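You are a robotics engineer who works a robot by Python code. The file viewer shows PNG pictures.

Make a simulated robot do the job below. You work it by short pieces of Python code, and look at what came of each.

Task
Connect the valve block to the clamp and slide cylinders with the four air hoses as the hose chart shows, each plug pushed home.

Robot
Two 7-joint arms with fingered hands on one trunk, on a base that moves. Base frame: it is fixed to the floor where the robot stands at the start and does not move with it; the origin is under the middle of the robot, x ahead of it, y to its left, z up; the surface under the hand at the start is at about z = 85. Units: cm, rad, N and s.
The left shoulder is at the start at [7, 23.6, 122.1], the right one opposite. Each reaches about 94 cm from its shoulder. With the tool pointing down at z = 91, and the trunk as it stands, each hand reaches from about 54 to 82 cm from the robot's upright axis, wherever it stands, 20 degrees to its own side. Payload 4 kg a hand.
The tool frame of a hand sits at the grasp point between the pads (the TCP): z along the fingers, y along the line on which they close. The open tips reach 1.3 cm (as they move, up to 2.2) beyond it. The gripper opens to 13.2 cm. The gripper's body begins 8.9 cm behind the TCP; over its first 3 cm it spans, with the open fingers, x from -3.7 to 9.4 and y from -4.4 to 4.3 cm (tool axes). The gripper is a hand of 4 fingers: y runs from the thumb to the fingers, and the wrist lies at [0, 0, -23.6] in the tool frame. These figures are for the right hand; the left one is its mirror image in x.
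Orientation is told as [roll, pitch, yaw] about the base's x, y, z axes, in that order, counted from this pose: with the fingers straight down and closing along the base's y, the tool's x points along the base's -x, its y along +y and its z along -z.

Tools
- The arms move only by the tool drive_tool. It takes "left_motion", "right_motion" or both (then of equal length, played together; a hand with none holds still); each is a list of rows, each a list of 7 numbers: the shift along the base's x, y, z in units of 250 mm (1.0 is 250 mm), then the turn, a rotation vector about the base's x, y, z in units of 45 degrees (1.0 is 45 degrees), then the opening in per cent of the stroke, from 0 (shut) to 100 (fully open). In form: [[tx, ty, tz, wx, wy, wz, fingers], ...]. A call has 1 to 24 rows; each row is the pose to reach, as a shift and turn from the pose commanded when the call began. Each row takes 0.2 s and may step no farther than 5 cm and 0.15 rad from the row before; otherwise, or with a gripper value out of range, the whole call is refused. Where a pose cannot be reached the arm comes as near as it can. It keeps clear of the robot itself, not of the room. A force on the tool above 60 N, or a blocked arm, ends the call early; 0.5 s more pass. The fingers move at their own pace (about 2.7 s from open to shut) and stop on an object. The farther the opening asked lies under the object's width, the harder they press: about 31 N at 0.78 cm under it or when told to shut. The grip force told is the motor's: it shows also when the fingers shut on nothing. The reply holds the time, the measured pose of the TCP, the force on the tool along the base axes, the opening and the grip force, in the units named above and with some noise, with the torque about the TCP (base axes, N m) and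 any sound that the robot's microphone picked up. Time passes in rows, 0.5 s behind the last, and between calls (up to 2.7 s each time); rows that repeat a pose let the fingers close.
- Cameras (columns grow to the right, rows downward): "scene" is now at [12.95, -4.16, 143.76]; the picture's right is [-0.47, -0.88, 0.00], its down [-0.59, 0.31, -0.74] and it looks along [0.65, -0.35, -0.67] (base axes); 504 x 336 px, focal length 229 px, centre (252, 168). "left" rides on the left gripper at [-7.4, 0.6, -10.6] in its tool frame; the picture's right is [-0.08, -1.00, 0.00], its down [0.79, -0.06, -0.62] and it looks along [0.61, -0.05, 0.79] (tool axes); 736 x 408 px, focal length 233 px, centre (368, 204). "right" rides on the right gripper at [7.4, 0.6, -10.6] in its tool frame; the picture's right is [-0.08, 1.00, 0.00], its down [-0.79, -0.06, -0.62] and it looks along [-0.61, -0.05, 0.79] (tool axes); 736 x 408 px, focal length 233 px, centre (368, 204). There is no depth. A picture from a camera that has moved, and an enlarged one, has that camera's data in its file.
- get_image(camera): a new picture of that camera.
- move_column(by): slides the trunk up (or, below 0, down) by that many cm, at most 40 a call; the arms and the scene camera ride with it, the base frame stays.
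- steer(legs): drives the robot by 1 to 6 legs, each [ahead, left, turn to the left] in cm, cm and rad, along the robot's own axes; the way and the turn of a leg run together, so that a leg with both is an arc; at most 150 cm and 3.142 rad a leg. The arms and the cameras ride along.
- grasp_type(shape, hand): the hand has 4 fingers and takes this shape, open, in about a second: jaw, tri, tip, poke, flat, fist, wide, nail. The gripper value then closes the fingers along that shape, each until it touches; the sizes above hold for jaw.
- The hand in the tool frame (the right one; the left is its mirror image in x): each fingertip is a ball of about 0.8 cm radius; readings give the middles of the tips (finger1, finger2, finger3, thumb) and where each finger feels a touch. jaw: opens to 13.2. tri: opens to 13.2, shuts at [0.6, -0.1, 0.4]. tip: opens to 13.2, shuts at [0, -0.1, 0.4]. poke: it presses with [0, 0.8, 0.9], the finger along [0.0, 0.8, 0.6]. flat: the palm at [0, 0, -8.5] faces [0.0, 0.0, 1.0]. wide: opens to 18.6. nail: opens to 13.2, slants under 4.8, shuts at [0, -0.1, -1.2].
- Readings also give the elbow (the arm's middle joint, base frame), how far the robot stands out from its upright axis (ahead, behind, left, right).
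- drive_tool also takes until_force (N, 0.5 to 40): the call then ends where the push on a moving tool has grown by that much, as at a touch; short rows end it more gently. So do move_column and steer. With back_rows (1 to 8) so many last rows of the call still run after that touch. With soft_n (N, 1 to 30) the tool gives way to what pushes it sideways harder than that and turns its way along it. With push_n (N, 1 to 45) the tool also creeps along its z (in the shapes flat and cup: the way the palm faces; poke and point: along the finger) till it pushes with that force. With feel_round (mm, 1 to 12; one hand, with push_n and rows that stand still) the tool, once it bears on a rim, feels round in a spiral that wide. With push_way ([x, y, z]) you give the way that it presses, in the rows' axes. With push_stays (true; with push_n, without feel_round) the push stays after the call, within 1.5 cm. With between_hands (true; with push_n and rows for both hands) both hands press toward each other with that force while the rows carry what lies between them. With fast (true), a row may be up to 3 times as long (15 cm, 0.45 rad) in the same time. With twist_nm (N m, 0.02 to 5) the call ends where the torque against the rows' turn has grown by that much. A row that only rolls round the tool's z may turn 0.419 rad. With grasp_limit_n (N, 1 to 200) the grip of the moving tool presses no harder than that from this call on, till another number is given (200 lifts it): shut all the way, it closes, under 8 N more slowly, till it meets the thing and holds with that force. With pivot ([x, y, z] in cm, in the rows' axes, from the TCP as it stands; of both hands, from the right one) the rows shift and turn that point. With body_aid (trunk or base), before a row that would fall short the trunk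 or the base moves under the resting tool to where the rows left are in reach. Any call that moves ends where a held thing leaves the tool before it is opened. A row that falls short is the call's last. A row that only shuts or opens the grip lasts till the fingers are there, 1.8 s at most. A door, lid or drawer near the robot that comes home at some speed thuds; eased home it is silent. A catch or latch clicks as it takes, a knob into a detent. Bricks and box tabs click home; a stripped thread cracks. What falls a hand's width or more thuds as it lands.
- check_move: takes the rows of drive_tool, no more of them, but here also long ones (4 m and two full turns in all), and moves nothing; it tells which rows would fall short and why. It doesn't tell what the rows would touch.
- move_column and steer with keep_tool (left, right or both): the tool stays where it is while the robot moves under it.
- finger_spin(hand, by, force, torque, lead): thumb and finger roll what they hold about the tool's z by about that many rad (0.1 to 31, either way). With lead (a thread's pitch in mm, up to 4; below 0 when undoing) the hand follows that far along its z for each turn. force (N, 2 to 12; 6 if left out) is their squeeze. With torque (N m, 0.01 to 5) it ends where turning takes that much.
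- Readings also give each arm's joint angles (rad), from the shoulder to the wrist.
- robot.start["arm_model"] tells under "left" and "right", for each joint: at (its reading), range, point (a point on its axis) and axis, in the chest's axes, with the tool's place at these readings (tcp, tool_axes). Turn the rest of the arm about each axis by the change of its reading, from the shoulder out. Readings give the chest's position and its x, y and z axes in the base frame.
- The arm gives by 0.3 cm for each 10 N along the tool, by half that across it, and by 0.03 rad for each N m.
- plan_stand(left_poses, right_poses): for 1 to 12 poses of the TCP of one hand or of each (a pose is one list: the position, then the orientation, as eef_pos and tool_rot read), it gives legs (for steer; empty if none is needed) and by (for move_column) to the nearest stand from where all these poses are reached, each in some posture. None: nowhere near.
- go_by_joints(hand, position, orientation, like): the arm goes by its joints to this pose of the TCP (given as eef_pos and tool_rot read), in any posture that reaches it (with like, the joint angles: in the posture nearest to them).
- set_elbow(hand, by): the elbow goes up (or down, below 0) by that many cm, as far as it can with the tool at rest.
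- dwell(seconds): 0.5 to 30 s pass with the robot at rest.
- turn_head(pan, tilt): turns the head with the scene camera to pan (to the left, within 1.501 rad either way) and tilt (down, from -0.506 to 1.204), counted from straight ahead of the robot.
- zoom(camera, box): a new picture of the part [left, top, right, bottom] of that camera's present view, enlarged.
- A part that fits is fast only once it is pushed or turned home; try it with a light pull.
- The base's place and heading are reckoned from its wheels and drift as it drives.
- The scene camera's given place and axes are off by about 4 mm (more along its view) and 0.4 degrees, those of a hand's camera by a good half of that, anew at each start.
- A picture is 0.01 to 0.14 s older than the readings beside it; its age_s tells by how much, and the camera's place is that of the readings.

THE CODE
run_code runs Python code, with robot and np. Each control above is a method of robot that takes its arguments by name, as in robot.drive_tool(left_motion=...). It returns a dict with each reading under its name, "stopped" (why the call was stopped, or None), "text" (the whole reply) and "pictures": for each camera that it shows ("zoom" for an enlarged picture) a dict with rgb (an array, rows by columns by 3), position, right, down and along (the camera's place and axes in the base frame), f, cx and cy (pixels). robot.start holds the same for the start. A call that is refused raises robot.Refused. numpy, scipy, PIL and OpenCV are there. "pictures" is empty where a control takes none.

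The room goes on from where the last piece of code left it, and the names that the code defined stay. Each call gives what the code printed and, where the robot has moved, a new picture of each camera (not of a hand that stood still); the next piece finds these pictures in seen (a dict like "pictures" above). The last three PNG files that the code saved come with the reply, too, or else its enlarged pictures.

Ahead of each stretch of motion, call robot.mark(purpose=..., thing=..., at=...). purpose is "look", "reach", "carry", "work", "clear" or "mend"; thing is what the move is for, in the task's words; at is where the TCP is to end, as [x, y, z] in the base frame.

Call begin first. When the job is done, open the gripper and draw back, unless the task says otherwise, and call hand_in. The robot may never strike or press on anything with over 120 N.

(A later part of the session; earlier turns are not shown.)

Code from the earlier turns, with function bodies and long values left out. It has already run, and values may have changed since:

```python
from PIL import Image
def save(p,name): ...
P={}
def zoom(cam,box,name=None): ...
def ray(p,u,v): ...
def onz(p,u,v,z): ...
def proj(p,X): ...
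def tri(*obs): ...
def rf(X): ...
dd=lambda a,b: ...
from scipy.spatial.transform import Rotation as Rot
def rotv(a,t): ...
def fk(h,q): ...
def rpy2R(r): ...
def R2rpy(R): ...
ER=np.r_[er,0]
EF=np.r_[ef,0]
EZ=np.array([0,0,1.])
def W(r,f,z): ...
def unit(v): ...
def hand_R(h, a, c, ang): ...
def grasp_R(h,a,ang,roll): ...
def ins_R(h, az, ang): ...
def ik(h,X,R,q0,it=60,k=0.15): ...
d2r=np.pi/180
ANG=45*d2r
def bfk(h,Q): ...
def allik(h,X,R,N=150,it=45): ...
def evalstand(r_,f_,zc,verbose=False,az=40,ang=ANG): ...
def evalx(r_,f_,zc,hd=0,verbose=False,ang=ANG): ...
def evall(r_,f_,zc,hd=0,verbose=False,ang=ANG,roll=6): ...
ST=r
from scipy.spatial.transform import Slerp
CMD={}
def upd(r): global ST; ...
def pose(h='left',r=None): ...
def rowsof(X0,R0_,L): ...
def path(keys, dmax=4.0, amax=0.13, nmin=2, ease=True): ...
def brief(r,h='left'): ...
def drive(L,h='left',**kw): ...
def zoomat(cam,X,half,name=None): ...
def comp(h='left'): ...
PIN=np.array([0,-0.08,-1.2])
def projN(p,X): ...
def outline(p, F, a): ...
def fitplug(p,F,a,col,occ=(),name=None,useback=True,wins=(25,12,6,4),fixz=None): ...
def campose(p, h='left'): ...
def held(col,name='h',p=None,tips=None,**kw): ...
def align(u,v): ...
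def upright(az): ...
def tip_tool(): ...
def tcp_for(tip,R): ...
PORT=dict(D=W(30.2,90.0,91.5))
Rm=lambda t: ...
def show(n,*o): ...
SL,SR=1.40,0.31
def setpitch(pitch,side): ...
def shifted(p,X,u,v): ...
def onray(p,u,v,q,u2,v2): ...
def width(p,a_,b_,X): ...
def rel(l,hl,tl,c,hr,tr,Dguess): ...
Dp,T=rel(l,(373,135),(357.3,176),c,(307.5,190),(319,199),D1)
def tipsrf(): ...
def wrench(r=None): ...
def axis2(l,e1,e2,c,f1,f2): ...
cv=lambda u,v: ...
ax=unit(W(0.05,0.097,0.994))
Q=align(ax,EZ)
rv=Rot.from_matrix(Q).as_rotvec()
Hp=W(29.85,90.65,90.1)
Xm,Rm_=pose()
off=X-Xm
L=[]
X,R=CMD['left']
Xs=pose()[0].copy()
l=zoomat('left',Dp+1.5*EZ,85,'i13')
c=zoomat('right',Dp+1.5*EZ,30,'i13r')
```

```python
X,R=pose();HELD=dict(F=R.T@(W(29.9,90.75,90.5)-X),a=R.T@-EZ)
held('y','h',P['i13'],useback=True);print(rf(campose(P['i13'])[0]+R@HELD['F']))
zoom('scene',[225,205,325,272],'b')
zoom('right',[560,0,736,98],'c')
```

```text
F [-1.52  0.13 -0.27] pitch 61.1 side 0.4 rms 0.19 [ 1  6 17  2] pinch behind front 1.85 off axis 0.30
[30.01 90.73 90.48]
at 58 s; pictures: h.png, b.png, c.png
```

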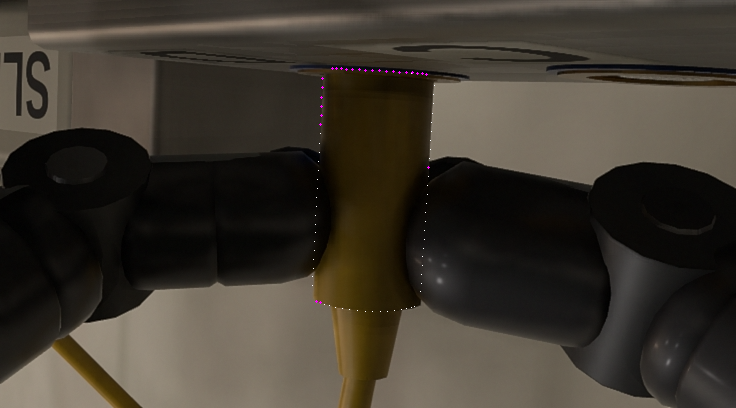

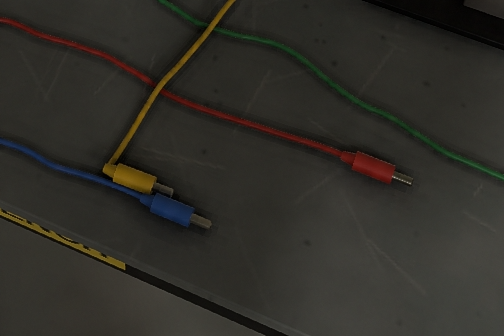

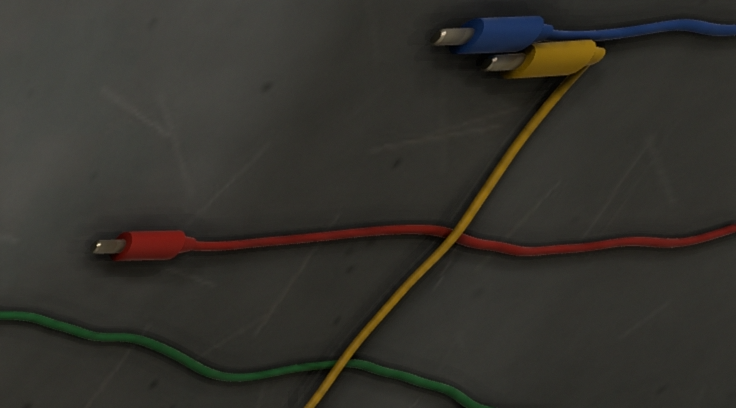

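```python
PORT['D']=W(29.95,90.72,90.5)
b=P['b'];sc=shifted(P['s3_blocks'],PORT['D'],178,114)
for n,(u,v,z) in dict(A=(71,79,90.5),B=(106,90,90.5),C=(141,102,90.5),CO=(257,184,90.5),CI=(393,229,90.5),SO=(291,92,93.5),SI=(422,132,93.5)).items():
    PORT[n]=onz(sc,u,v,z);print(n,rf(PORT[n]))
c=P['c'];print([rf(onz(c,u,v,85.6)) for u,v in ((486,64),(600,53),(434,38),(553,32))])
X,R=CMD['left']
robot.mark(purpose='clear',thing='yellow hose plug in valve port D',at=(X-5*R[:,2]+2*EZ).tolist())
r=drive([(X+0.15*EZ,R,20),(X-1.2*R[:,2]+0.4*EZ,R,20),(X-3.2*R[:,2]+1.4*EZ,R,20),(X-5*R[:,2]+3.5*EZ,R,20)])
X,R=CMD['left'];Rg=grasp_R('left',ER,ANG,7*d2r)
sl_=Slerp([0,1],Rot.from_matrix([R,Rg]));Rm=lambda t:sl_(t).as_matrix()
print(np.degrees(Rot.from_matrix(R.T@Rg).as_rotvec()),rf(X))
Xh=W(30.5,62,95)
L=path([(X,R,20),(W(23,81,104),Rm(.25),20),(W(24,70,104),Rm(.65),20),(Xh,Rg,20)],4,0.14);print(len(L))
print(robot.check_move(left_motion=rowsof(X,R,L))['text'])
```

```text
A [18.51 90.69 90.5 ]
B [22.31 90.76 90.5 ]
C [26.09 90.7  90.5 ]
CO [39.56 85.74 90.5 ]
CI [51.95 85.91 90.5 ]
SO [39.47 95.16 93.5 ]
SI [51.78 95.27 93.5 ]
[array([35.69, 60.45, 85.6 ]), array([30.56, 60.05, 85.6 ]), array([38.94, 59.49, 85.6 ]), array([33.47, 59.28, 85.6 ])]
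t 59.9 stop None |rf [27.37 88.84 97.42] F [0.0, 0.1, -0.6] T [0.03, 0.02, 0.0] gap 2.43 grip 0.1
   q [1.082, 0.801, -1.557, 1.222, -0.262, 0.339, -0.503] elbow [  2.9   45.28 127.34] chest [-0.1, -54.76, 140.0]
   > left joints allow a turn about the tool's z of: [3.142, -5.585]
[  12.66  -36.83 -145.1 ] [27.57 88.66 97.77]
20
every row is in reach
left fingertips at the last pose, as now bent (base frame): [[56.3, -54.6, 98.3], [49.7, -50.3, 95.8], [57.3, -51.8, 94.8], [45.7, -48.7, 95.4]]
at 60 s; pictures: scene, left
```

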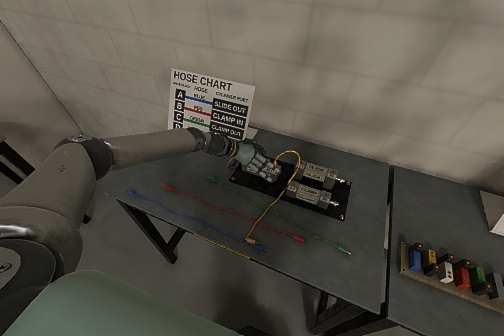

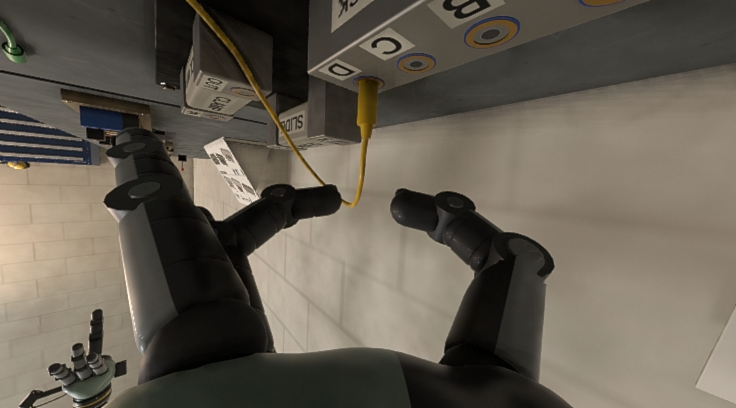

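```python
robot.mark(purpose='reach',thing='yellow hose, second plug',at=W(33.8,62,85.5).tolist())
Xh=W(30.0,61.0,92.5)
L=path([(X,R,20),(W(23,81,103),Rm(.25),20),(W(24,69,102),Rm(.68),19),(Xh,Rg,18)],4,0.14)
r=drive(L);print(tipsrf())
p=zoomat('left',W(34.5,61.5,85.6),90,'g9')
```

```text
t 65.1 stop None |rf [29.92 61.14 92.23] F [0.7, -0.4, 1.1] T [0.0, 0.0, 0.02] gap 2.53 grip 0.1
   q [0.782, 1.105, -1.333, 1.763, -0.728, 0.274, 1.941] elbow [ -3.16  34.76 127.4 ] chest [-0.22, -54.56, 139.89]
   > left joints allow a turn about the tool's z of: [5.061, -1.047]
[array([30.98, 70.67, 95.62]), array([29.17, 62.99, 93.23]), array([27.42, 71.39, 92.62]), array([29.07, 58.8 , 92.85])]
at 65 s; pictures: scene, left, g9.png
```

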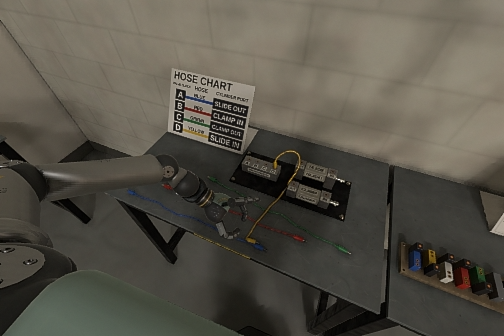

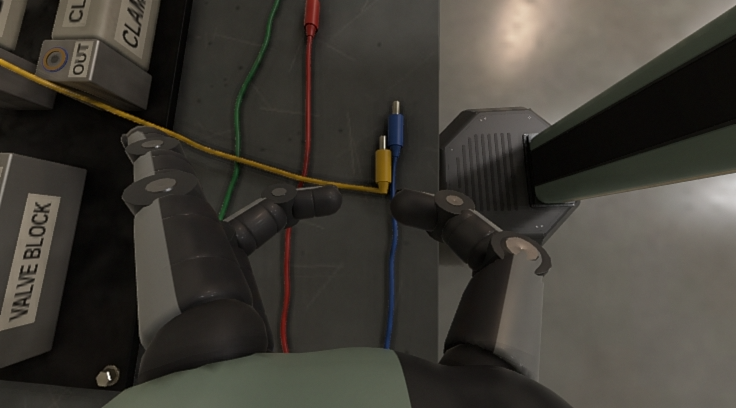

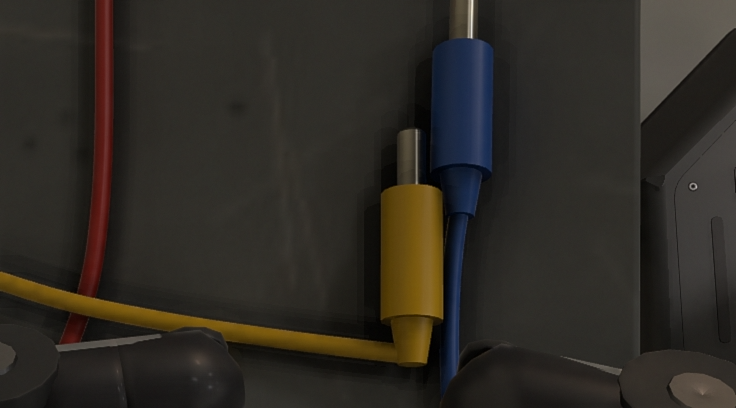

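```python
p=P['g9']
for n,(u,v,z) in dict(ytip=(409,132,85.6),yfront=(411.5,191,85.6),yback=(412,317,85.6),ycone=(412,360,85.6),bfront=(463,46,85.6),bback=(461,170,85.6),bcone=(460,212,85.6),bh1=(454,280,85.3),bh2=(449,370,85.2),yh1=(250,335,85.4),yh2=(100,308,85.6),red=(98,240,85.2),edge=(640,200,84.95)).items():
    print(n,rf(onz(p,u,v,z)))
F,a,e,n=fitplug(p,onz(p,411.5,191,85.6),ER,'y',name='h');print(rf(F),rf(a),e,n)
pl=seen['left'];ps=seen['scene']
for uv in ((237,158),(180,137),(130,116)): print(rf(onz(pl,*uv,85.4)))
zoom('scene',[235,140,325,255],'b')
```

```text
ytip [36.11 60.72 85.6 ]
yfront [34.81 60.6  85.6 ]
yback [32.11 60.46 85.6 ]
ycone [31.21 60.42 85.6 ]
bfront [38.06 59.66 85.6 ]
bback [35.3  59.59 85.6 ]
bcone [34.39 59.57 85.6 ]
bh1 [33.01 59.62 85.3 ]
bh2 [31.11 59.64 85.2 ]
yh1 [31.63 63.84 85.4 ]
yh2 [32.03 67.05 85.6 ]
red [33.63 67.37 85.2 ]
edge [35.01 55.74 84.95]
[34.91 60.6  85.42] [0.98 0.05 0.21] 0.644377651111476 [24 24 17  4]
[33.81 73.75 85.4 ]
[35.63 79.56 85.4 ]
[37.59 85.01 85.4 ]
at 65 s; pictures: h.png, b.png
```

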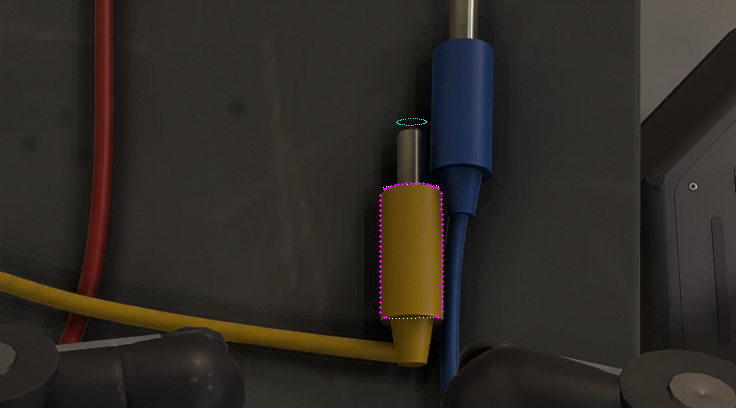

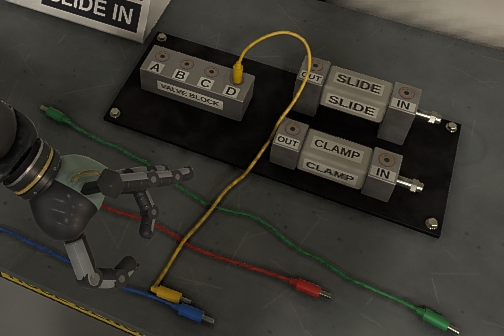

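```python
X,R=CMD['left'];th=np.array(ST['left_fingertips'][3]);cp=comp()
T0=lambda r_,f_,z_:W(r_,f_,z_)-R@th+cp
robot.mark(purpose='mend',thing='yellow hose, second plug, rolled against the blue hose',at=(T0(32.7,61.7,86.55)-cp).tolist())
L=[(T0(*k),R,18) for k in ((30.2,58.85,91.3),(31.9,58.9,88.8),(32.65,58.95,87.3),(32.7,59.1,86.7),(32.7,59.6,86.6),(32.7,60.3,86.6),(32.7,61.0,86.6),(32.7,61.5,86.6),(32.7,61.7,86.6))]
r=drive(L);print(tipsrf())
p=zoomat('left',W(33.5,62.8,85.6),100,'g10')
```

```text
t 67.4 stop None |rf [33.68 64.07 85.98] F [-0.8, -0.2, 0.4] T [0.01, 0.01, -0.04] gap 2.53 grip 0.1
   q [0.752, 0.899, -1.36, 1.531, -0.7, 0.257, 1.866] elbow [  1.1   39.17 122.7 ] chest [-0.21, -54.6, 139.89]
   > left joints allow a turn about the tool's z of: [5.411, -1.222]
[array([34.74, 73.6 , 89.37]), array([32.94, 65.92, 86.98]), array([31.18, 74.31, 86.37]), array([32.83, 61.73, 86.6 ])]
at 67 s; pictures: scene, left, g10.png
```

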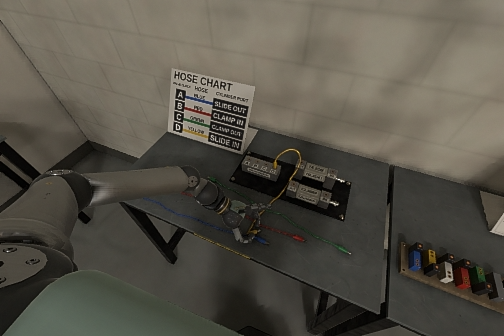

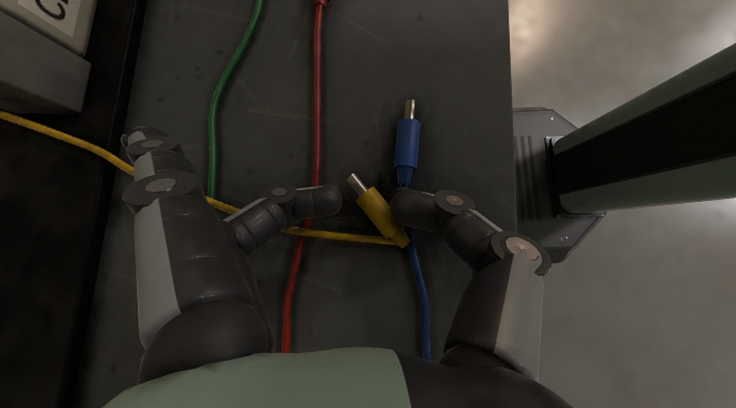

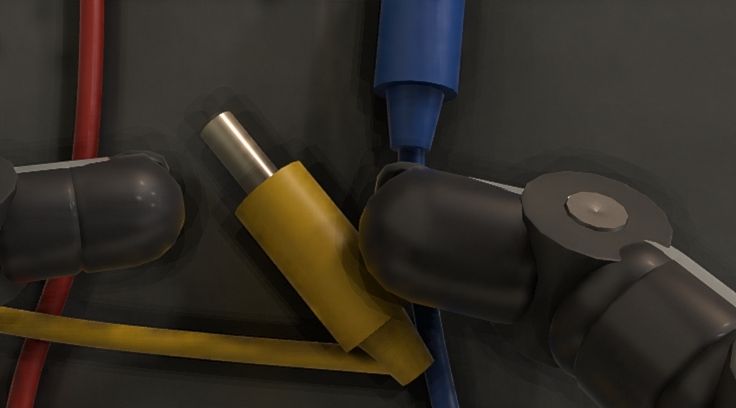

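```python
p=P['g10'];pl=seen['left']
for n,(u,v,z) in dict(ytip=(216,124,85.6),yfront=(268,189,85.6),yback=(373,330,85.6),ycone=(418,372,85.6),bback=(416,90,85.6),bcone=(412,148,85.6),bh1=(425,330,85.2),bh2=(445,405,85.2),yh1=(250,345,85.4),yh2=(50,324,85.6),red=(88,120,85.2)).items():
    print(n,rf(onz(p,u,v,z)))
for n,uv in dict(btip=(410,101),bh=(426,340),yh=(215,202),g=(212,170),g2=(220,100)).items(): print(n,rf(onz(pl,*uv,85.4)))
zoom('right',[590,0,736,81],'c')
zoom('scene',[215,190,305,250],'b')
```

```text
ytip [34.66 65.22 85.6 ]
yfront [33.66 64.35 85.6 ]
yback [31.59 62.65 85.6 ]
ycone [31.01 61.96 85.6 ]
bback [35.32 62.13 85.6 ]
bcone [34.4  62.16 85.6 ]
bh1 [31.64 61.83 85.2 ]
bh2 [30.52 61.5  85.2 ]
yh1 [31.26 64.51 85.4 ]
yh2 [31.41 67.6  85.6 ]
red [34.74 67.4  85.2 ]
btip [39.52 61.99 85.4 ]
bh [26.11 60.73 85.4 ]
yh [32.85 73.39 85.4 ]
g [34.82 73.87 85.4 ]
g2 [39.41 74.01 85.4 ]
at 67 s; pictures: c.png, b.png
```

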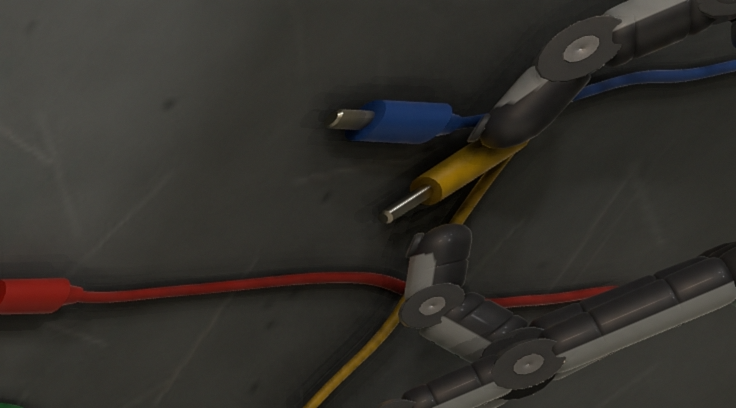

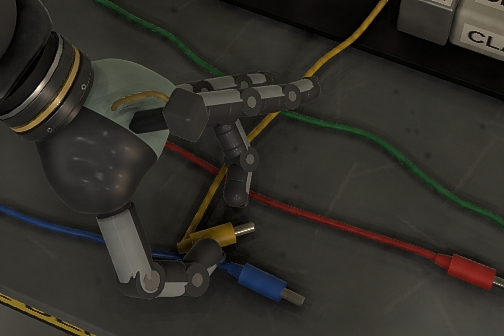

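```python
X,R=CMD['left'];cp=comp()
T0=lambda r_,f_,z_:W(r_,f_,z_)-R@th+cp
robot.mark(purpose='mend',thing='blue hose plug, slid back from the yellow plug',at=(T0(36.6,56.7,86.25)-cp).tolist())
L=[(T0(*k),R,18) for k in ((32.9,61.4,87.2),(33.8,60.7,88.1),(35.6,60.1,88.1),(36.5,60.0,87.3),(36.6,60.0,86.5),(36.6,59.8,86.25),(36.6,59.2,86.25),(36.6,58.4,86.25),(36.6,57.6,86.25),(36.6,56.9,86.25),(36.6,56.6,86.3),(36.6,56.8,87.2),(36.0,57.6,88.6),(34.5,59.5,89.5))]
r=drive(L);print(tipsrf())
p=zoomat('left',W(34.5,62,85.6),100,'g11')
```

```text
t 70.7 stop None |rf [35.32 61.81 88.93] F [-0.3, -0.3, -0.7] T [0.0, -0.01, -0.02] gap 2.53 grip 0.1
   q [0.738, 0.963, -1.339, 1.705, -0.695, 0.176, 1.943] elbow [ -0.55  37.32 123.94] chest [-0.16, -54.72, 139.98]
   > left joints allow a turn about the tool's z of: [5.236, -1.222]
[array([36.39, 71.35, 92.29]), array([34.57, 63.66, 89.93]), array([32.83, 72.06, 89.29]), array([34.46, 59.47, 89.55])]
at 71 s; pictures: scene, left, g11.png
```

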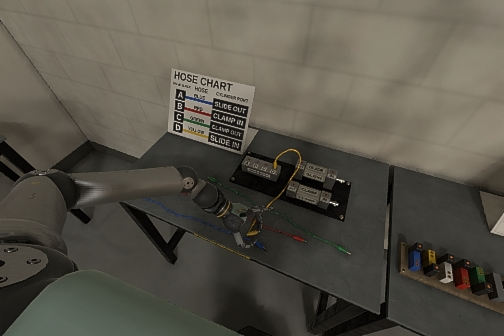

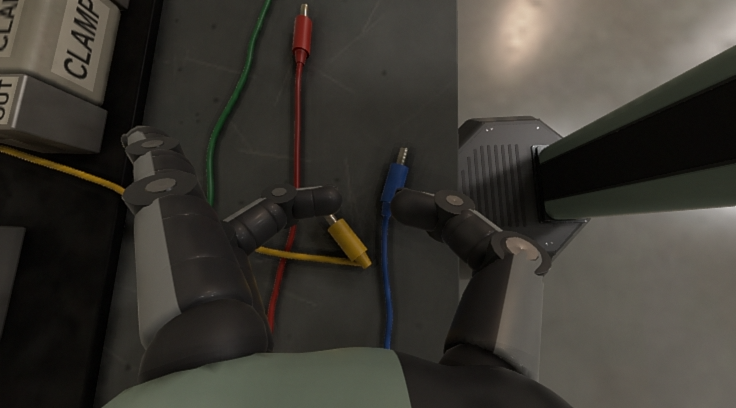

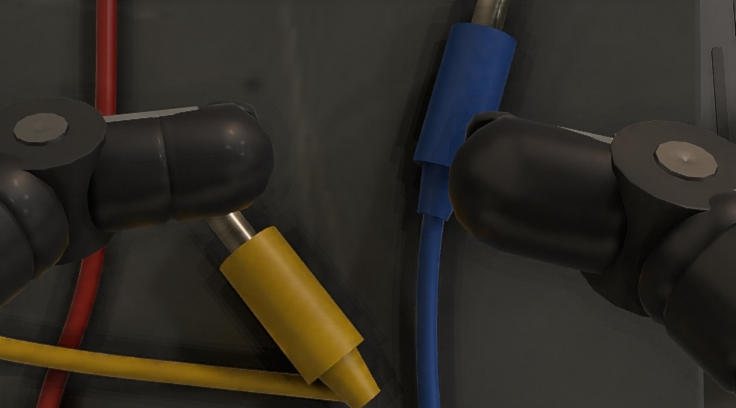

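```python
p=P['g11'];pl=seen['left']
for n,(u,v,z) in dict(yfront=(248,248,85.6),yback=(335.5,361,85.6),ycone=(371,401,85.6),bfront=(484,32,85.6),bback=(446,164,85.6),bcone=(434,215,85.6),bh1=(427,300,85.4),bh2=(430,400,85.3),yh1=(250,380,85.4),yh2=(50,356,85.6),red=(107,60,85.2)).items():
    print(n,rf(onz(p,u,v,z)))
```

```text
yfront [33.56 64.21 85.6 ]
yback [31.58 62.43 85.6 ]
ycone [30.91 61.74 85.6 ]
bfront [37.9  59.97 85.6 ]
bback [35.32 60.58 85.6 ]
bcone [34.36 60.76 85.6 ]
bh1 [32.78 60.81 85.4 ]
bh2 [30.96 60.67 85.3 ]
yh1 [31.12 64.03 85.4 ]
yh2 [31.34 67.81 85.6 ]
red [37.16 67.43 85.2 ]
at 71 s; pictures: none, as the robot has not moved
```

```python
F=onz(p,248,248,85.6);a=unit(F-onz(p,371,401,85.6));print(rf(a))
pp=F-1.5*a
Rg=grasp_R('left',a,ANG,7*d2r)
Xg=pp+0.65*EZ-Rg@PIN+0.15*Rg[:,1]
robot.mark(purpose='reach',thing='yellow hose, second plug',at=Xg.tolist())
L=path([(*CMD['left'],18),(Xg+comp()+1.7*EZ,Rg,15.5)],2,0.12)
r=drive(L);print(tipsrf())
p=zoomat('left',pp,100,'g12')
zoom('scene',[195,175,285,245],'b')
X,R=pose();print(rf(X-Xg));print(proj(p,pp))
```

```text
[0.73 0.68 0.  ]
t 72.8 stop None |rf [32.79 64.06 87.24] F [0.1, 0.2, 0.1] T [-0.01, -0.05, -0.01] gap 2.21 grip 0.1
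   q [0.419, 1.038, -1.262, 1.925, -0.138, -0.354, 2.306] elbow [ -1.8   30.63 121.8 ] chest [-0.24, -54.63, 140.0]
   > left joints allow a turn about the tool's z of: [5.585, -0.698]
[array([26.57, 71.8 , 91.01]), array([30.94, 64.84, 88.18]), array([24.19, 69.88, 87.72]), array([33.57, 61.86, 87.8 ])]
[-0.07  0.06  1.8 ]
[368.13 203.86]
at 73 s; pictures: scene, left, g12.png, b.png
```

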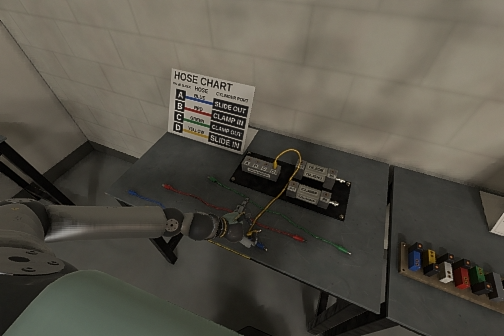

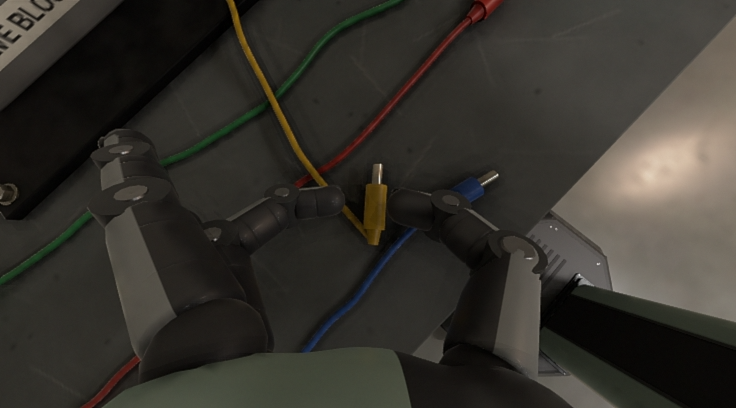

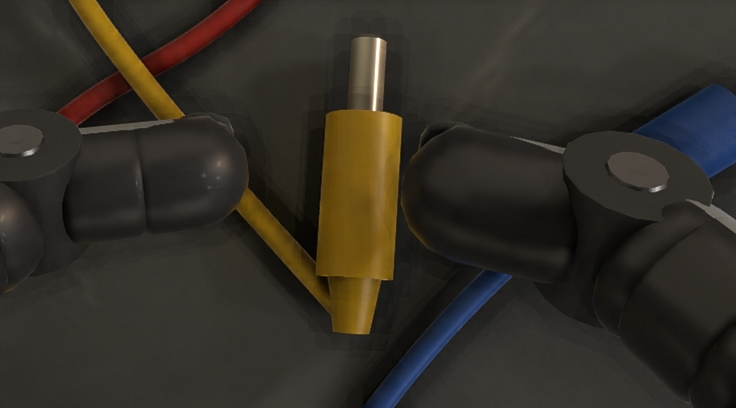

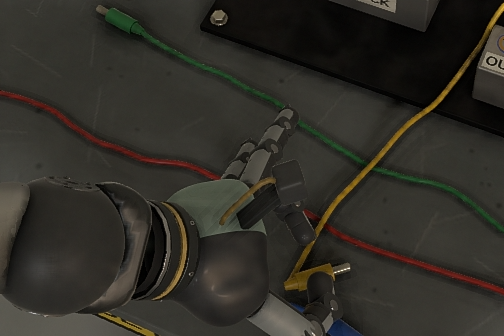

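```python
p=P['g12'];F=onz(p,364,116,85.6);a=unit(onz(p,369,40,85.6)-onz(p,351,332,85.6));print(rf(F),rf(a))
for uv in ((110,385),(137,357),(298,185)): print('red',rf(onz(seen['left'],*uv,85.2)))
pp=F-1.5*a
Rg=grasp_R('left',a,ANG,6.5*d2r)
Xg=pp+0.62*EZ-Rg@PIN;Xg+=0.02*Rg[:,1];Xc=Xg+comp()
r=drive([(Xc+dz*EZ,Rg,15.5) for dz in (1.0,0.5,0.25)])
X,R=CMD['left']
r=drive([(X,R,15.5)]*5,push_n=4,push_way=[0,0,-1]);print(tipsrf())
p=zoomat('left',pp,85,'g13')
```

```text
[33.46 64.3  85.6 ] [0.74 0.67 0.  ]
red [12.84 67.06 85.2 ]
red [15.16 67.16 85.2 ]
red [29.87 68.03 85.2 ]
t 73.9 stop None |rf [32.77 63.85 85.62] F [0.9, 0.5, 1.7] T [0.0, 0.06, -0.03] gap 2.13 grip 0.2
   q [0.407, 1.016, -1.267, 1.873, -0.133, -0.307, 2.286] elbow [ -1.14  30.97 121.15] chest [-0.24, -54.63, 140.0]
   > left_touch: [-, -, -, [0.1, -3.5, -0.67]]
   > left joints allow a turn about the tool's z of: [5.585, -1.571]
t 75.4 stop None |rf [32.89 63.89 85.48] F [0.8, 0.6, 3.6] T [0.0, 0.09, -0.01] gap 2.13 grip 0.0
   q [0.405, 1.014, -1.265, 1.869, -0.133, -0.304, 2.285] elbow [ -1.18  30.95 121.1 ] chest [-0.25, -54.62, 140.0]
   > left_touch: [-, -, -, [0.08, -3.62, -0.69]]
   > left joints allow a turn about the tool's z of: [5.585, -1.571]
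[array([26.74, 71.75, 89.11]), array([31.04, 64.69, 86.39]), array([24.18, 69.93, 85.9 ]), array([33.61, 61.81, 86.12])]
at 75 s; pictures: scene, left, g13.png
```

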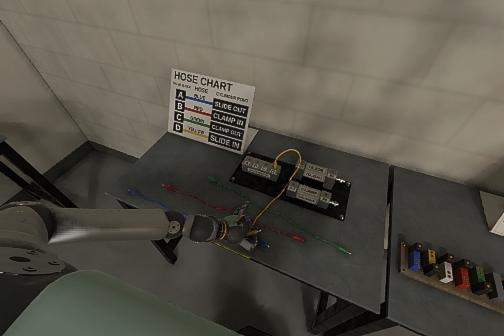

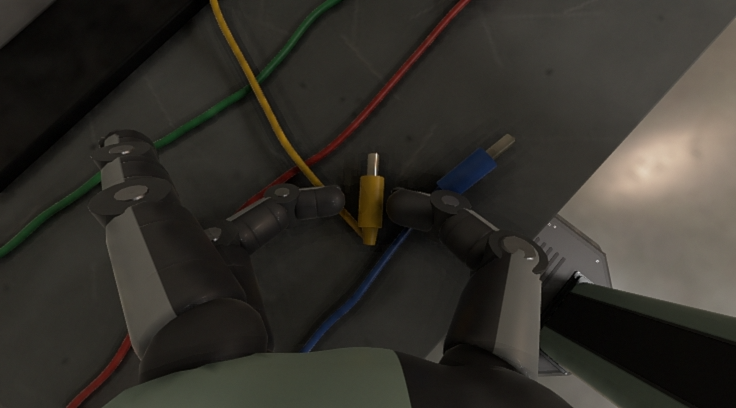

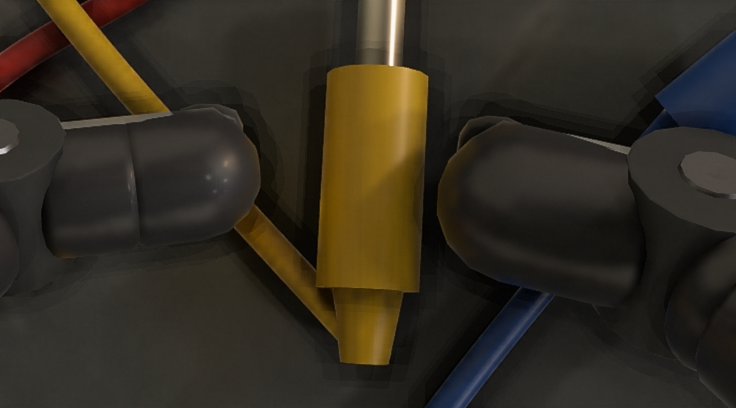

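```python
X,R=CMD['left']
Rg2=grasp_R('left',a,ANG,5.7*d2r);X2=X+R@th-Rg2@th
r=drive([(X2,Rg2,0)]*3,grasp_limit_n=5,push_n=4,push_way=[0,0,-1]);print(r['left_fingertips'],tipsrf())
p=zoomat('left',pp,85,'g14')
t=np.array(r['left_fingertips']);sep=t[1,1]-t[3,1];print(sep)
if sep>2.2:
    X,R=CMD['left']
    robot.mark(purpose='carry',thing='yellow hose plug to SLIDE IN',at=(PORT['SI']+2*EZ).tolist())
    r=drive([(X+dz*EZ,R,0) for dz in (0.6,1.4,2.2,3.2,4.2)]);print(r['left_fingertips'])
    X,R=pose();zoomat('left',X+R@PIN,85,'g15')
```

```text
t 76.5 stop None |rf [32.88 63.92 85.45] F [0.1, -0.3, 0.4] T [0.0, 0.01, -0.01] gap 0.72 grip 5.2
   q [0.405, 1.012, -1.264, 1.868, -0.136, -0.305, 2.293] elbow [ -1.18  30.95 121.1 ] chest [-0.26, -54.63, 140.0]
   > left_touch: [-, [0.04, 0.51, -0.57], -, [0.27, -0.72, -0.96]]
   > left joints allow a turn about the tool's z of: [5.585, -1.571]
[[-2.24, 10.31, -1.18], [-0.07, 1.08, -0.96], [2.25, 10.25, -1.12], [-0.02, -1.51, -1.14]] [array([26.73, 71.85, 88.91]), array([31.74, 64.24, 86.28]), array([24.22, 69.95, 85.7 ]), array([33.35, 62.21, 86.11])]
2.59
t 78.2 stop None |rf [32.71 63.84 89.75] F [0.5, -0.6, -0.4] T [0.04, -0.01, 0.0] gap 0.62 grip 3.8
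   q [0.431, 1.077, -1.225, 1.988, -0.202, -0.36, 2.358] elbow [ -2.55  30.31 123.15] chest [-0.23, -54.63, 140.0]
   > left_touch: [-, [0.11, 0.6, -0.66], -, [0.24, -0.81, -0.69]]
   > left joints allow a turn about the tool's z of: [5.585, -0.698]
[[-2.33, 9.05, -0.33], [0.05, 0.93, -0.96], [2.26, 9.04, -0.34], [-0.01, -1.41, -1.18]]
at 78 s; pictures: scene, left, g14.png, g15.png
```

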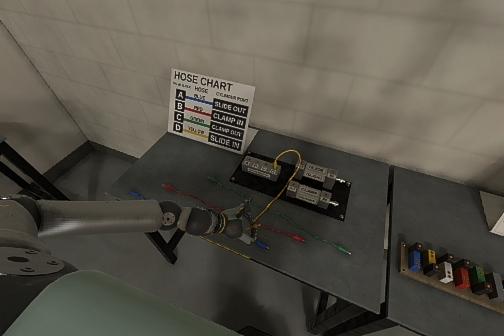

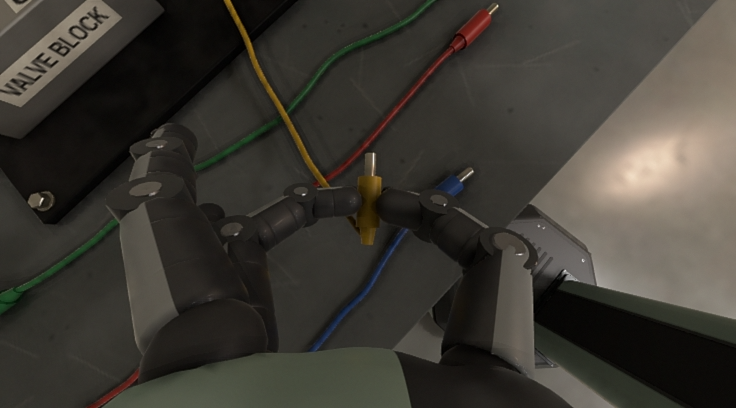

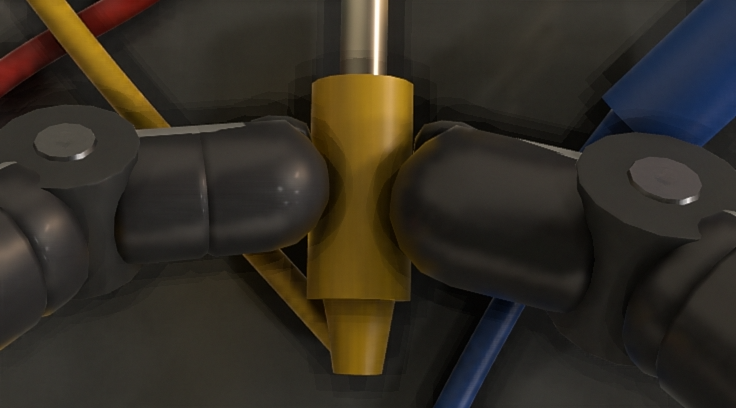

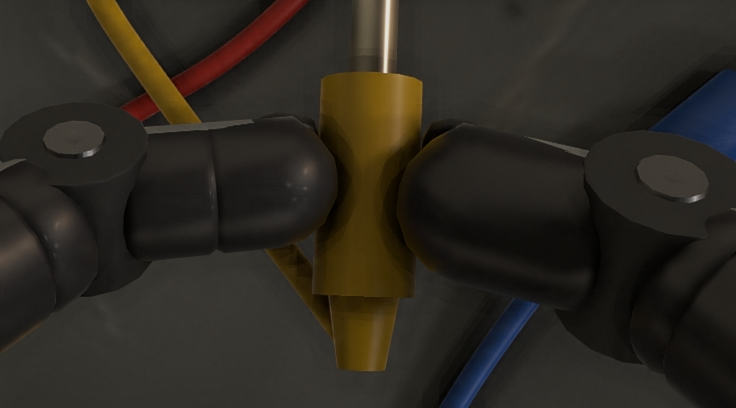

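```python
HELD=dict(F=np.array([-0.62,-0.12,0.42]),a=unit([-np.sin(47*d2r),0,np.cos(47*d2r)]))
robot.mark(purpose='look',thing='cylinder ports',at=ST['right_eef_pos'])
r=robot.grasp_type(shape='fist',hand='right');upd(r)
X,R=CMD['left'];Ri=upright(45)
sl_=Slerp([0,1],Rot.from_matrix([R,Ri]));Rm=lambda t:sl_(t).as_matrix()
print(np.degrees(Rot.from_matrix(R.T@Ri).as_rotvec()))
for f_ in (101,103,105):
  keys=[(X,R,0),(W(34,67,99),Rm(.1),0),(W(40,78,112),Rm(.45),0),(W(47,94,118),Rm(.85),0),(W(50,f_,115),Ri,0)]
  L=path(keys,4,0.125);print(len(L))
  print(robot.check_move(left_motion=rowsof(X,R,L))['text'])
```

```text
[ -2.64  -2.97 173.67]
26
Traceback (most recent call last):
  File "code64", line 11, in <module>
    print(robot.check_move(left_motion=rowsof(X,R,L))['text'])
          ~~~~~~~~~~~~~~~~^^^^^^^^^^^^^^^^^^^^^^^^^^^
Refused: the rows must be a list of 1 to 24 entries
at 80 s; pictures: scene, right
```

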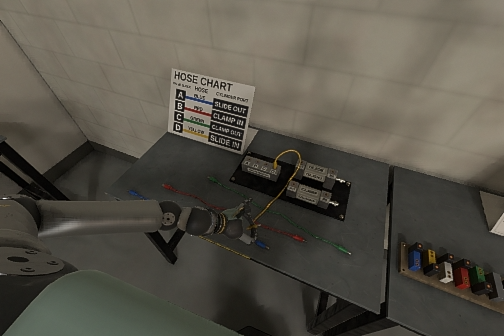

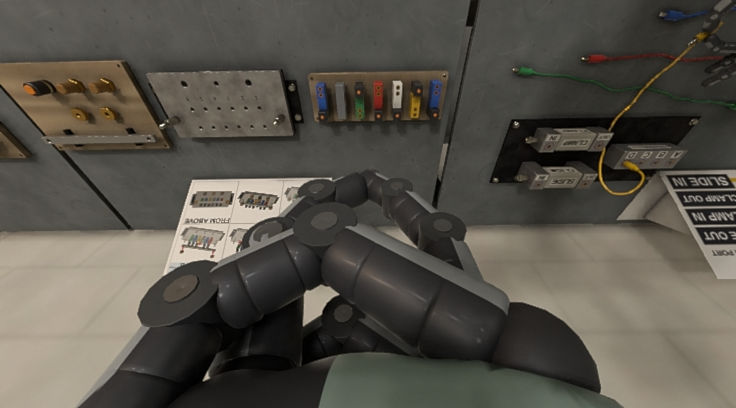

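```python
for f_ in (101,103,105):
  keys=[(X,R,0),(W(34,67,96),Rm(.14),0),(W(39,77,109),Rm(.45),0),(W(46,92,117),Rm(.8),0),(W(50,f_,115),Ri,0)]
  L=path(keys,4.2,0.142);print(len(L))
  print(robot.check_move(left_motion=rowsof(X,R,L))['text'])
```

```text
23
every row is in reach
left fingertips at the last pose, as now bent (base frame): [[68.1, -84.3, 113.4], [75.8, -81.9, 115.6], [69.4, -87.1, 116.8], [78.0, -80.8, 115.7]]
23
every row is in reach
left fingertips at the last pose, as now bent (base frame): [[70.0, -85.0, 113.4], [77.7, -82.6, 115.6], [71.3, -87.8, 116.8], [79.8, -81.5, 115.7]]
23
every row is in reach
left fingertips at the last pose, as now bent (base frame): [[71.8, -85.7, 113.4], [79.6, -83.3, 115.6], [73.1, -88.5, 116.8], [81.7, -82.2, 115.7]]
at 80 s; pictures: scene
```

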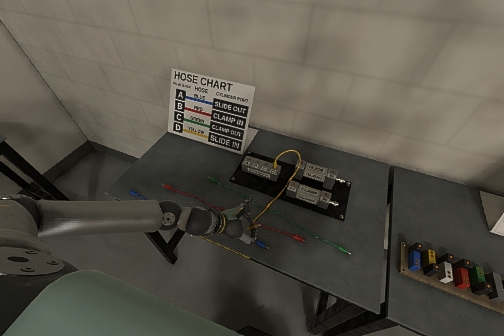

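```python
robot.mark(purpose='carry',thing='yellow hose plug to SLIDE IN',at=tcp_for(PORT['SI']-SL*EZ,Ri).tolist())
keys=[(X,R,0),(W(34,66.5,97),Rm(.14),0),(W(38,74,112),Rm(.43),0),(W(45,90,123),Rm(.76),0),(W(49,105,118),Ri,0)]
L=path(keys,4.5,0.142);print(len(L))
c=robot.check_move(left_motion=rowsof(X,R,L))['text'];print(c)
if 'every row' in c:
    r=drive(L);print(r['left_fingertips'])
    zoomat('scene',W(42,98,100),60,'b');zoomat('right',W(42,98,100),100,'c')
```

```text
23
every row is in reach
left fingertips at the last pose, as now bent (base frame): [[72.2, -84.7, 116.4], [79.9, -82.4, 118.6], [73.5, -87.6, 119.8], [82.1, -81.2, 118.7]]
t 85.1 stop None |rf [ 48.95 105.18 117.86] F [0.1, -0.1, 0.0] T [0.01, 0.02, -0.01] gap 0.53 grip 2.6
   q [1.587, -0.127, -1.922, 0.222, -0.613, 0.6, -0.066] elbow [ 32.08  58.55 139.87] chest [-0.17, -54.9, 140.15]
   > left_touch: [-, [0.02, 0.45, -0.45], -, [0.3, -0.64, -0.46]]
   > left joints allow a turn about the tool's z of: [3.665, -2.967]
[[-2.26, 8.47, -0.02], [0.05, 0.93, -0.96], [2.36, 8.52, 0.05], [-0.01, -1.41, -1.18]]
at 85 s; pictures: scene, left, b.png, c.png
```

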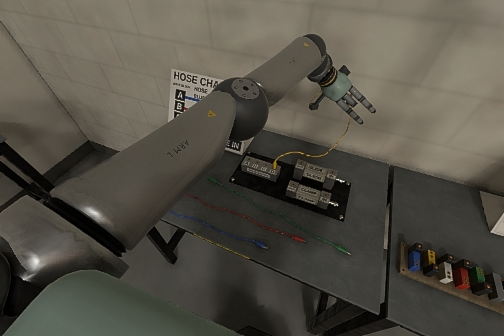

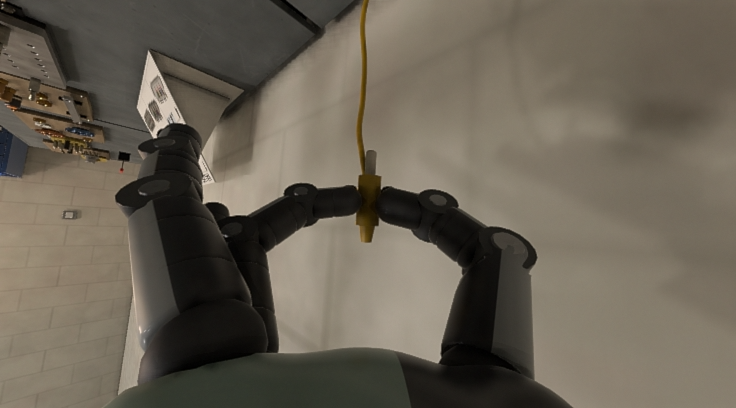

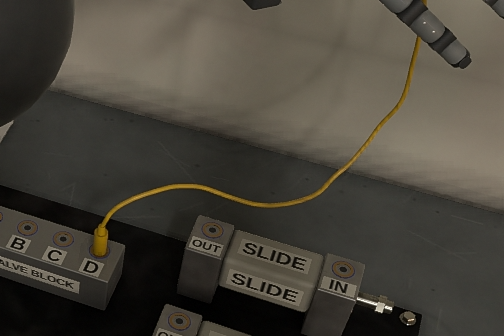

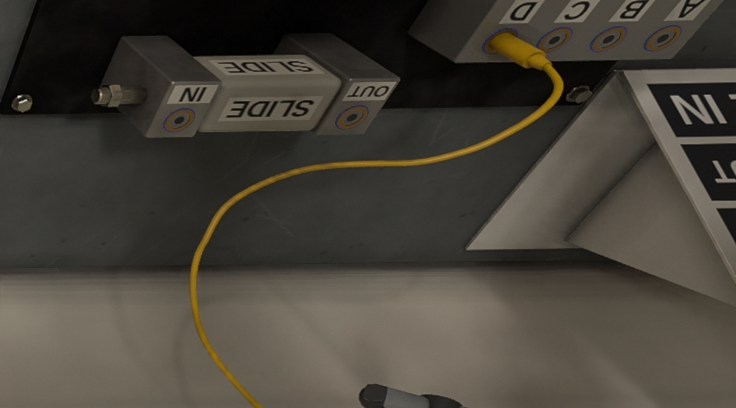

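```python
HELD=dict(F=np.array([-0.62,-0.12,0.42]),a=unit([-np.sin(48*d2r),0,np.cos(48*d2r)]))
Ri=upright(45);Xi=tcp_for(PORT['SI']+3*EZ+0.5*EF,Ri)
X,R=CMD['left']
for ff in (103.5,102.5,101.5):
    keys=[(X,R,0),(W(51,ff+.8,109),Ri,0),(W(52.5,ff-1,101.5),Ri,0),(Xi+W(.3,2,.6),Ri,0),(Xi,Ri,0)]
    L=path(keys,2.6,0.12);c=robot.check_move(left_motion=rowsof(X,R,L))['text'];print(ff,len(L),c)
    if 'every row' in c: break
r=drive(L,grasp_limit_n=7);print(r['left_fingertips'])
zoomat('left',PORT['SI']+2.5*EZ,110,'j1');zoomat('right',PORT['SI']+3*EZ,40,'j1r');zoomat('scene',W(45,98,95),60,'b')
```

```text
103.5 11 left hand would fall short: row 6, 7 (row 6: the arm is stretched; short by 1.1 cm and 0.0 rad; another posture of the arm reaches the last pose; with body_aid the robot looks for a place from which the rows are in reach)
left fingertips at the last pose, as now bent (base frame): [[62.6, -84.3, 97.0], [70.2, -81.9, 99.2], [63.9, -87.1, 100.4], [72.4, -80.7, 99.3]]
102.5 11 every row is in reach
left fingertips at the last pose, as now bent (base frame): [[62.6, -84.3, 97.0], [70.2, -81.9, 99.2], [63.9, -87.1, 100.4], [72.4, -80.7, 99.3]]
t 88.1 stop None |rf [51.99 95.71 98.38] F [0.4, -0.4, -0.5] T [-0.04, -0.04, 0.04] gap 0.53 grip 3.0
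   q [1.306, 0.195, -1.785, 0.935, -0.37, 0.037, -0.106] elbow [ 20.94  56.81 130.3 ] chest [-0.03, -54.87, 139.76]
   > left_touch: [-, [0.13, 0.54, -0.49], -, [0.27, -0.79, -0.52]]
   > left joints allow a turn about the tool's z of: [3.491, -4.887]
[[-2.29, 8.88, -0.32], [0.05, 0.93, -0.96], [2.32, 8.9, -0.32], [-0.01, -1.41, -1.18]]
at 88 s; pictures: scene, left, j1.png, j1r.png, b.png
```

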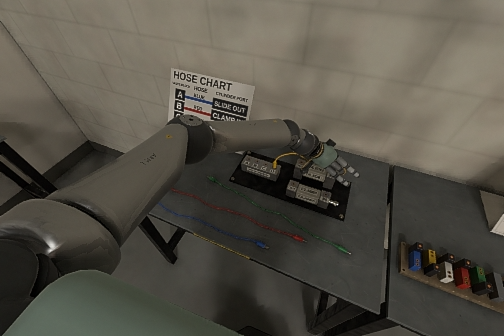

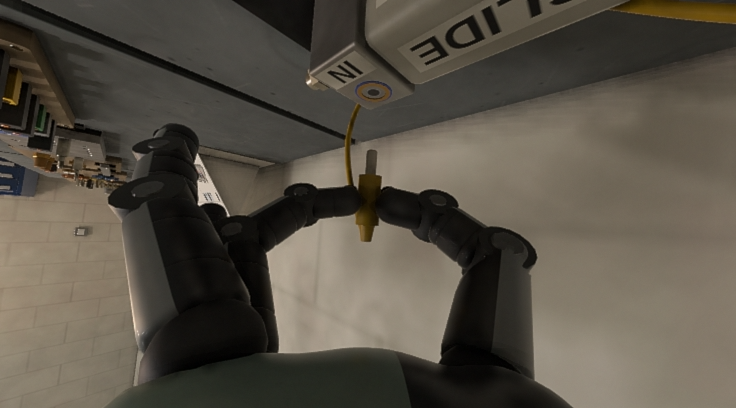

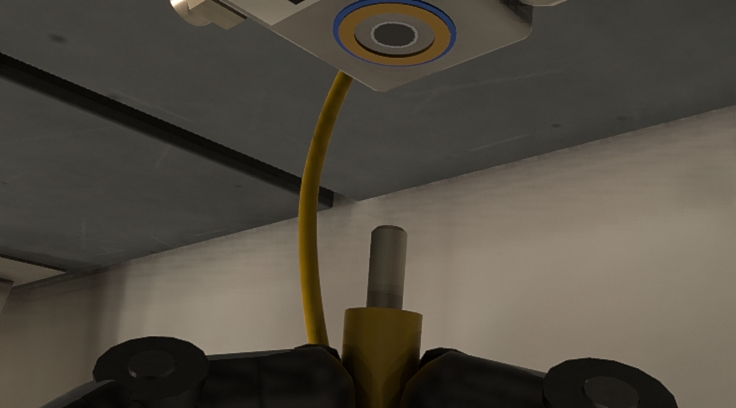

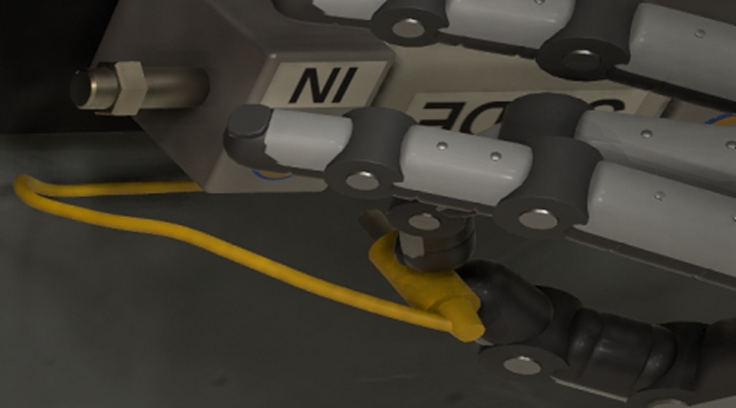

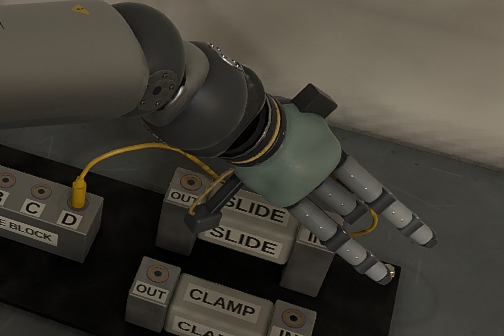

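```python
def big(p,box,name,k=4,gain=1.8):
    im=Image.fromarray(p['rgb']).crop(box).resize(((box[2]-box[0])*k,(box[3]-box[1])*k),Image.BICUBIC).point(lambda v:min(255,int(v*gain)));im.save(name+'.png')
X,R=pose()
l=zoom('left',[280,143,460,245],'j1p')
big(P['j1r'],(220,130,520,360),'b')
for z in (93.3,93.5,93.7):
    p=P['j1'];print(z,rf(onz(p,394,35,z)),np.linalg.norm(onz(p,333,31,z)-onz(p,457,33,z)))
Xs=show('SI l+r',(P['j1'],394,35),(P['c'],179,122))
```

```text
93.3 [51.41 95.24 93.3 ] 1.9811845866329296
93.5 [51.18 94.98 93.5 ] 1.9235081794529183
93.7 [50.94 94.72 93.7 ] 1.865831772272931
SI l+r [51.81 95.77 93.02] [0.11 0.11]
at 88 s; pictures: j1p.png, b.png
```

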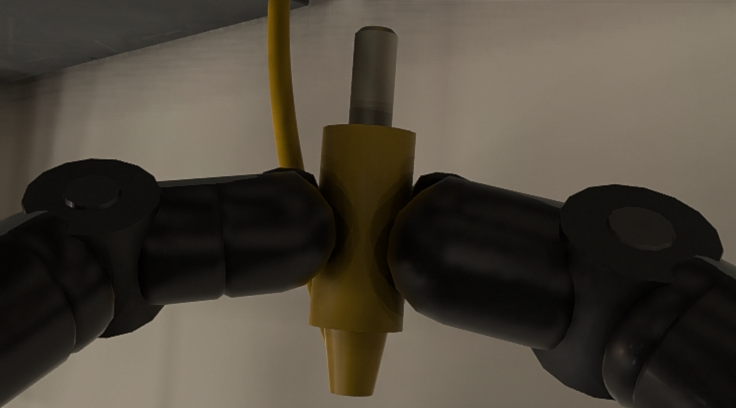

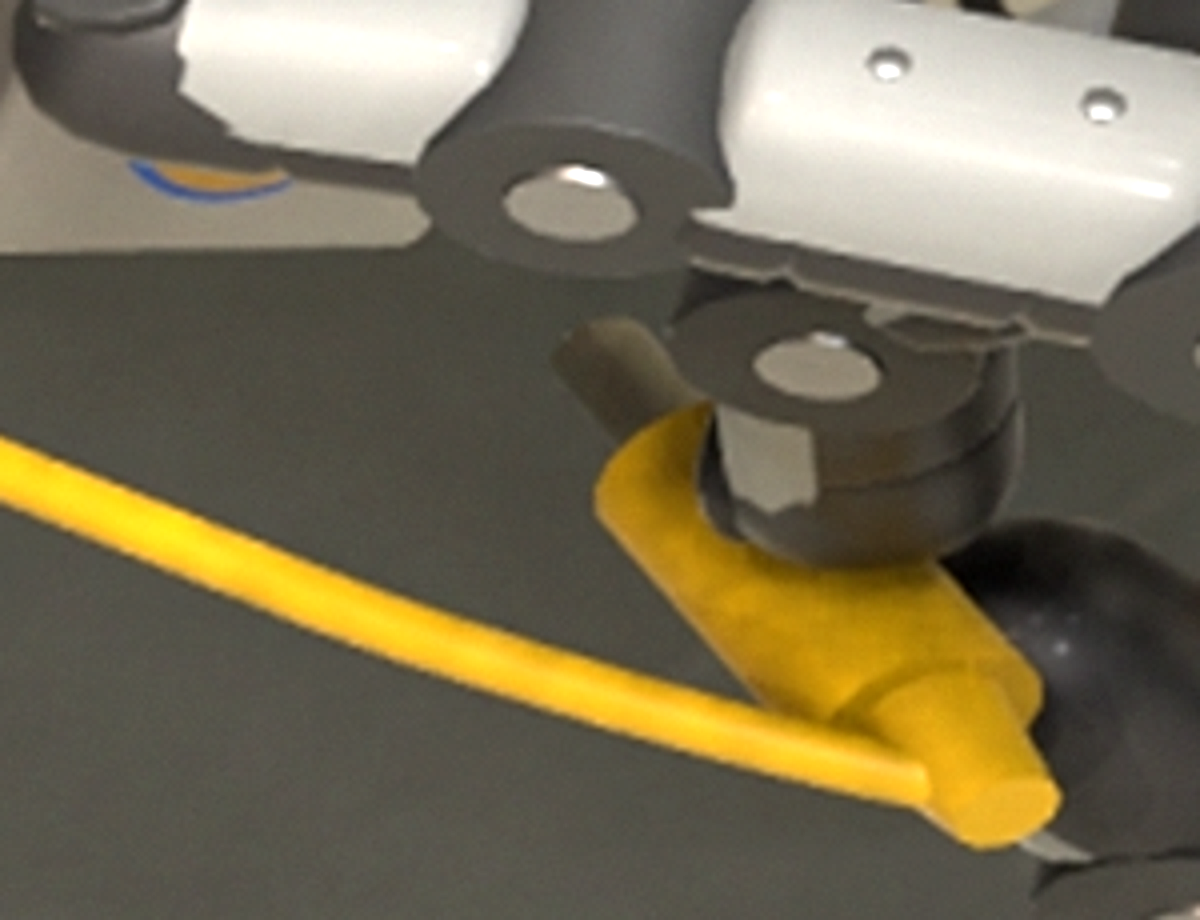

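```python
cv=lambda u,v:(220+u/4,130+v/4)
c=P['j1r'];l=P['j1p']
ax=axis2(l,(376,30),(352.5,395),c,cv(604,352),cv(1007,813))
at=R.T@-ax;print('pitch',np.degrees(np.arctan2(-at[0],at[2])),'side',np.degrees(np.arcsin(at[1])))
SIp=onz(P['j1'],394,35,92.95);print(rf(SIp))
# right camera corrected on the visible rim of the port
ring=np.array([SIp+1.05*W(np.cos(t),np.sin(t),0)+0.05*EZ for t in np.linspace(0,6.28,200)]);uv=projN(c,ring);k=uv[:,1].argmax();print(uv[k],cv(212,201))
c2=shifted(c,ring[k],*cv(212,201))
T,e=onray(l,376,30,c2,*cv(604,352));print('tip',rf(T),e,'depth',(T-np.array(l['position']))@np.array(l['along']))
w=np.hypot(416-323,133-127);dF=2.1/1.63*l['f']/w;print('front depth by size',dF)
o,d=ray(l,369.5,130);Fs=o+d*dF/(d@np.array(l['along']));print('tip by size',rf(Fs-1.4*ax))
```

```text
up axis rfz [0.048, 0.05, 0.998] tilt 3.951871638051063
pitch 51.79354899069496 side -0.11952269594493793
[51.83 95.69 92.95]
[270.77 177.29] (273.0, 180.25)
tip [51.58 95.59 96.35] [-1.72 -4.74] depth 12.649825899306455
front depth by size 12.88435526560503
tip by size [51.73 95.76 96.27]
at 88 s; pictures: none, as the robot has not moved
```

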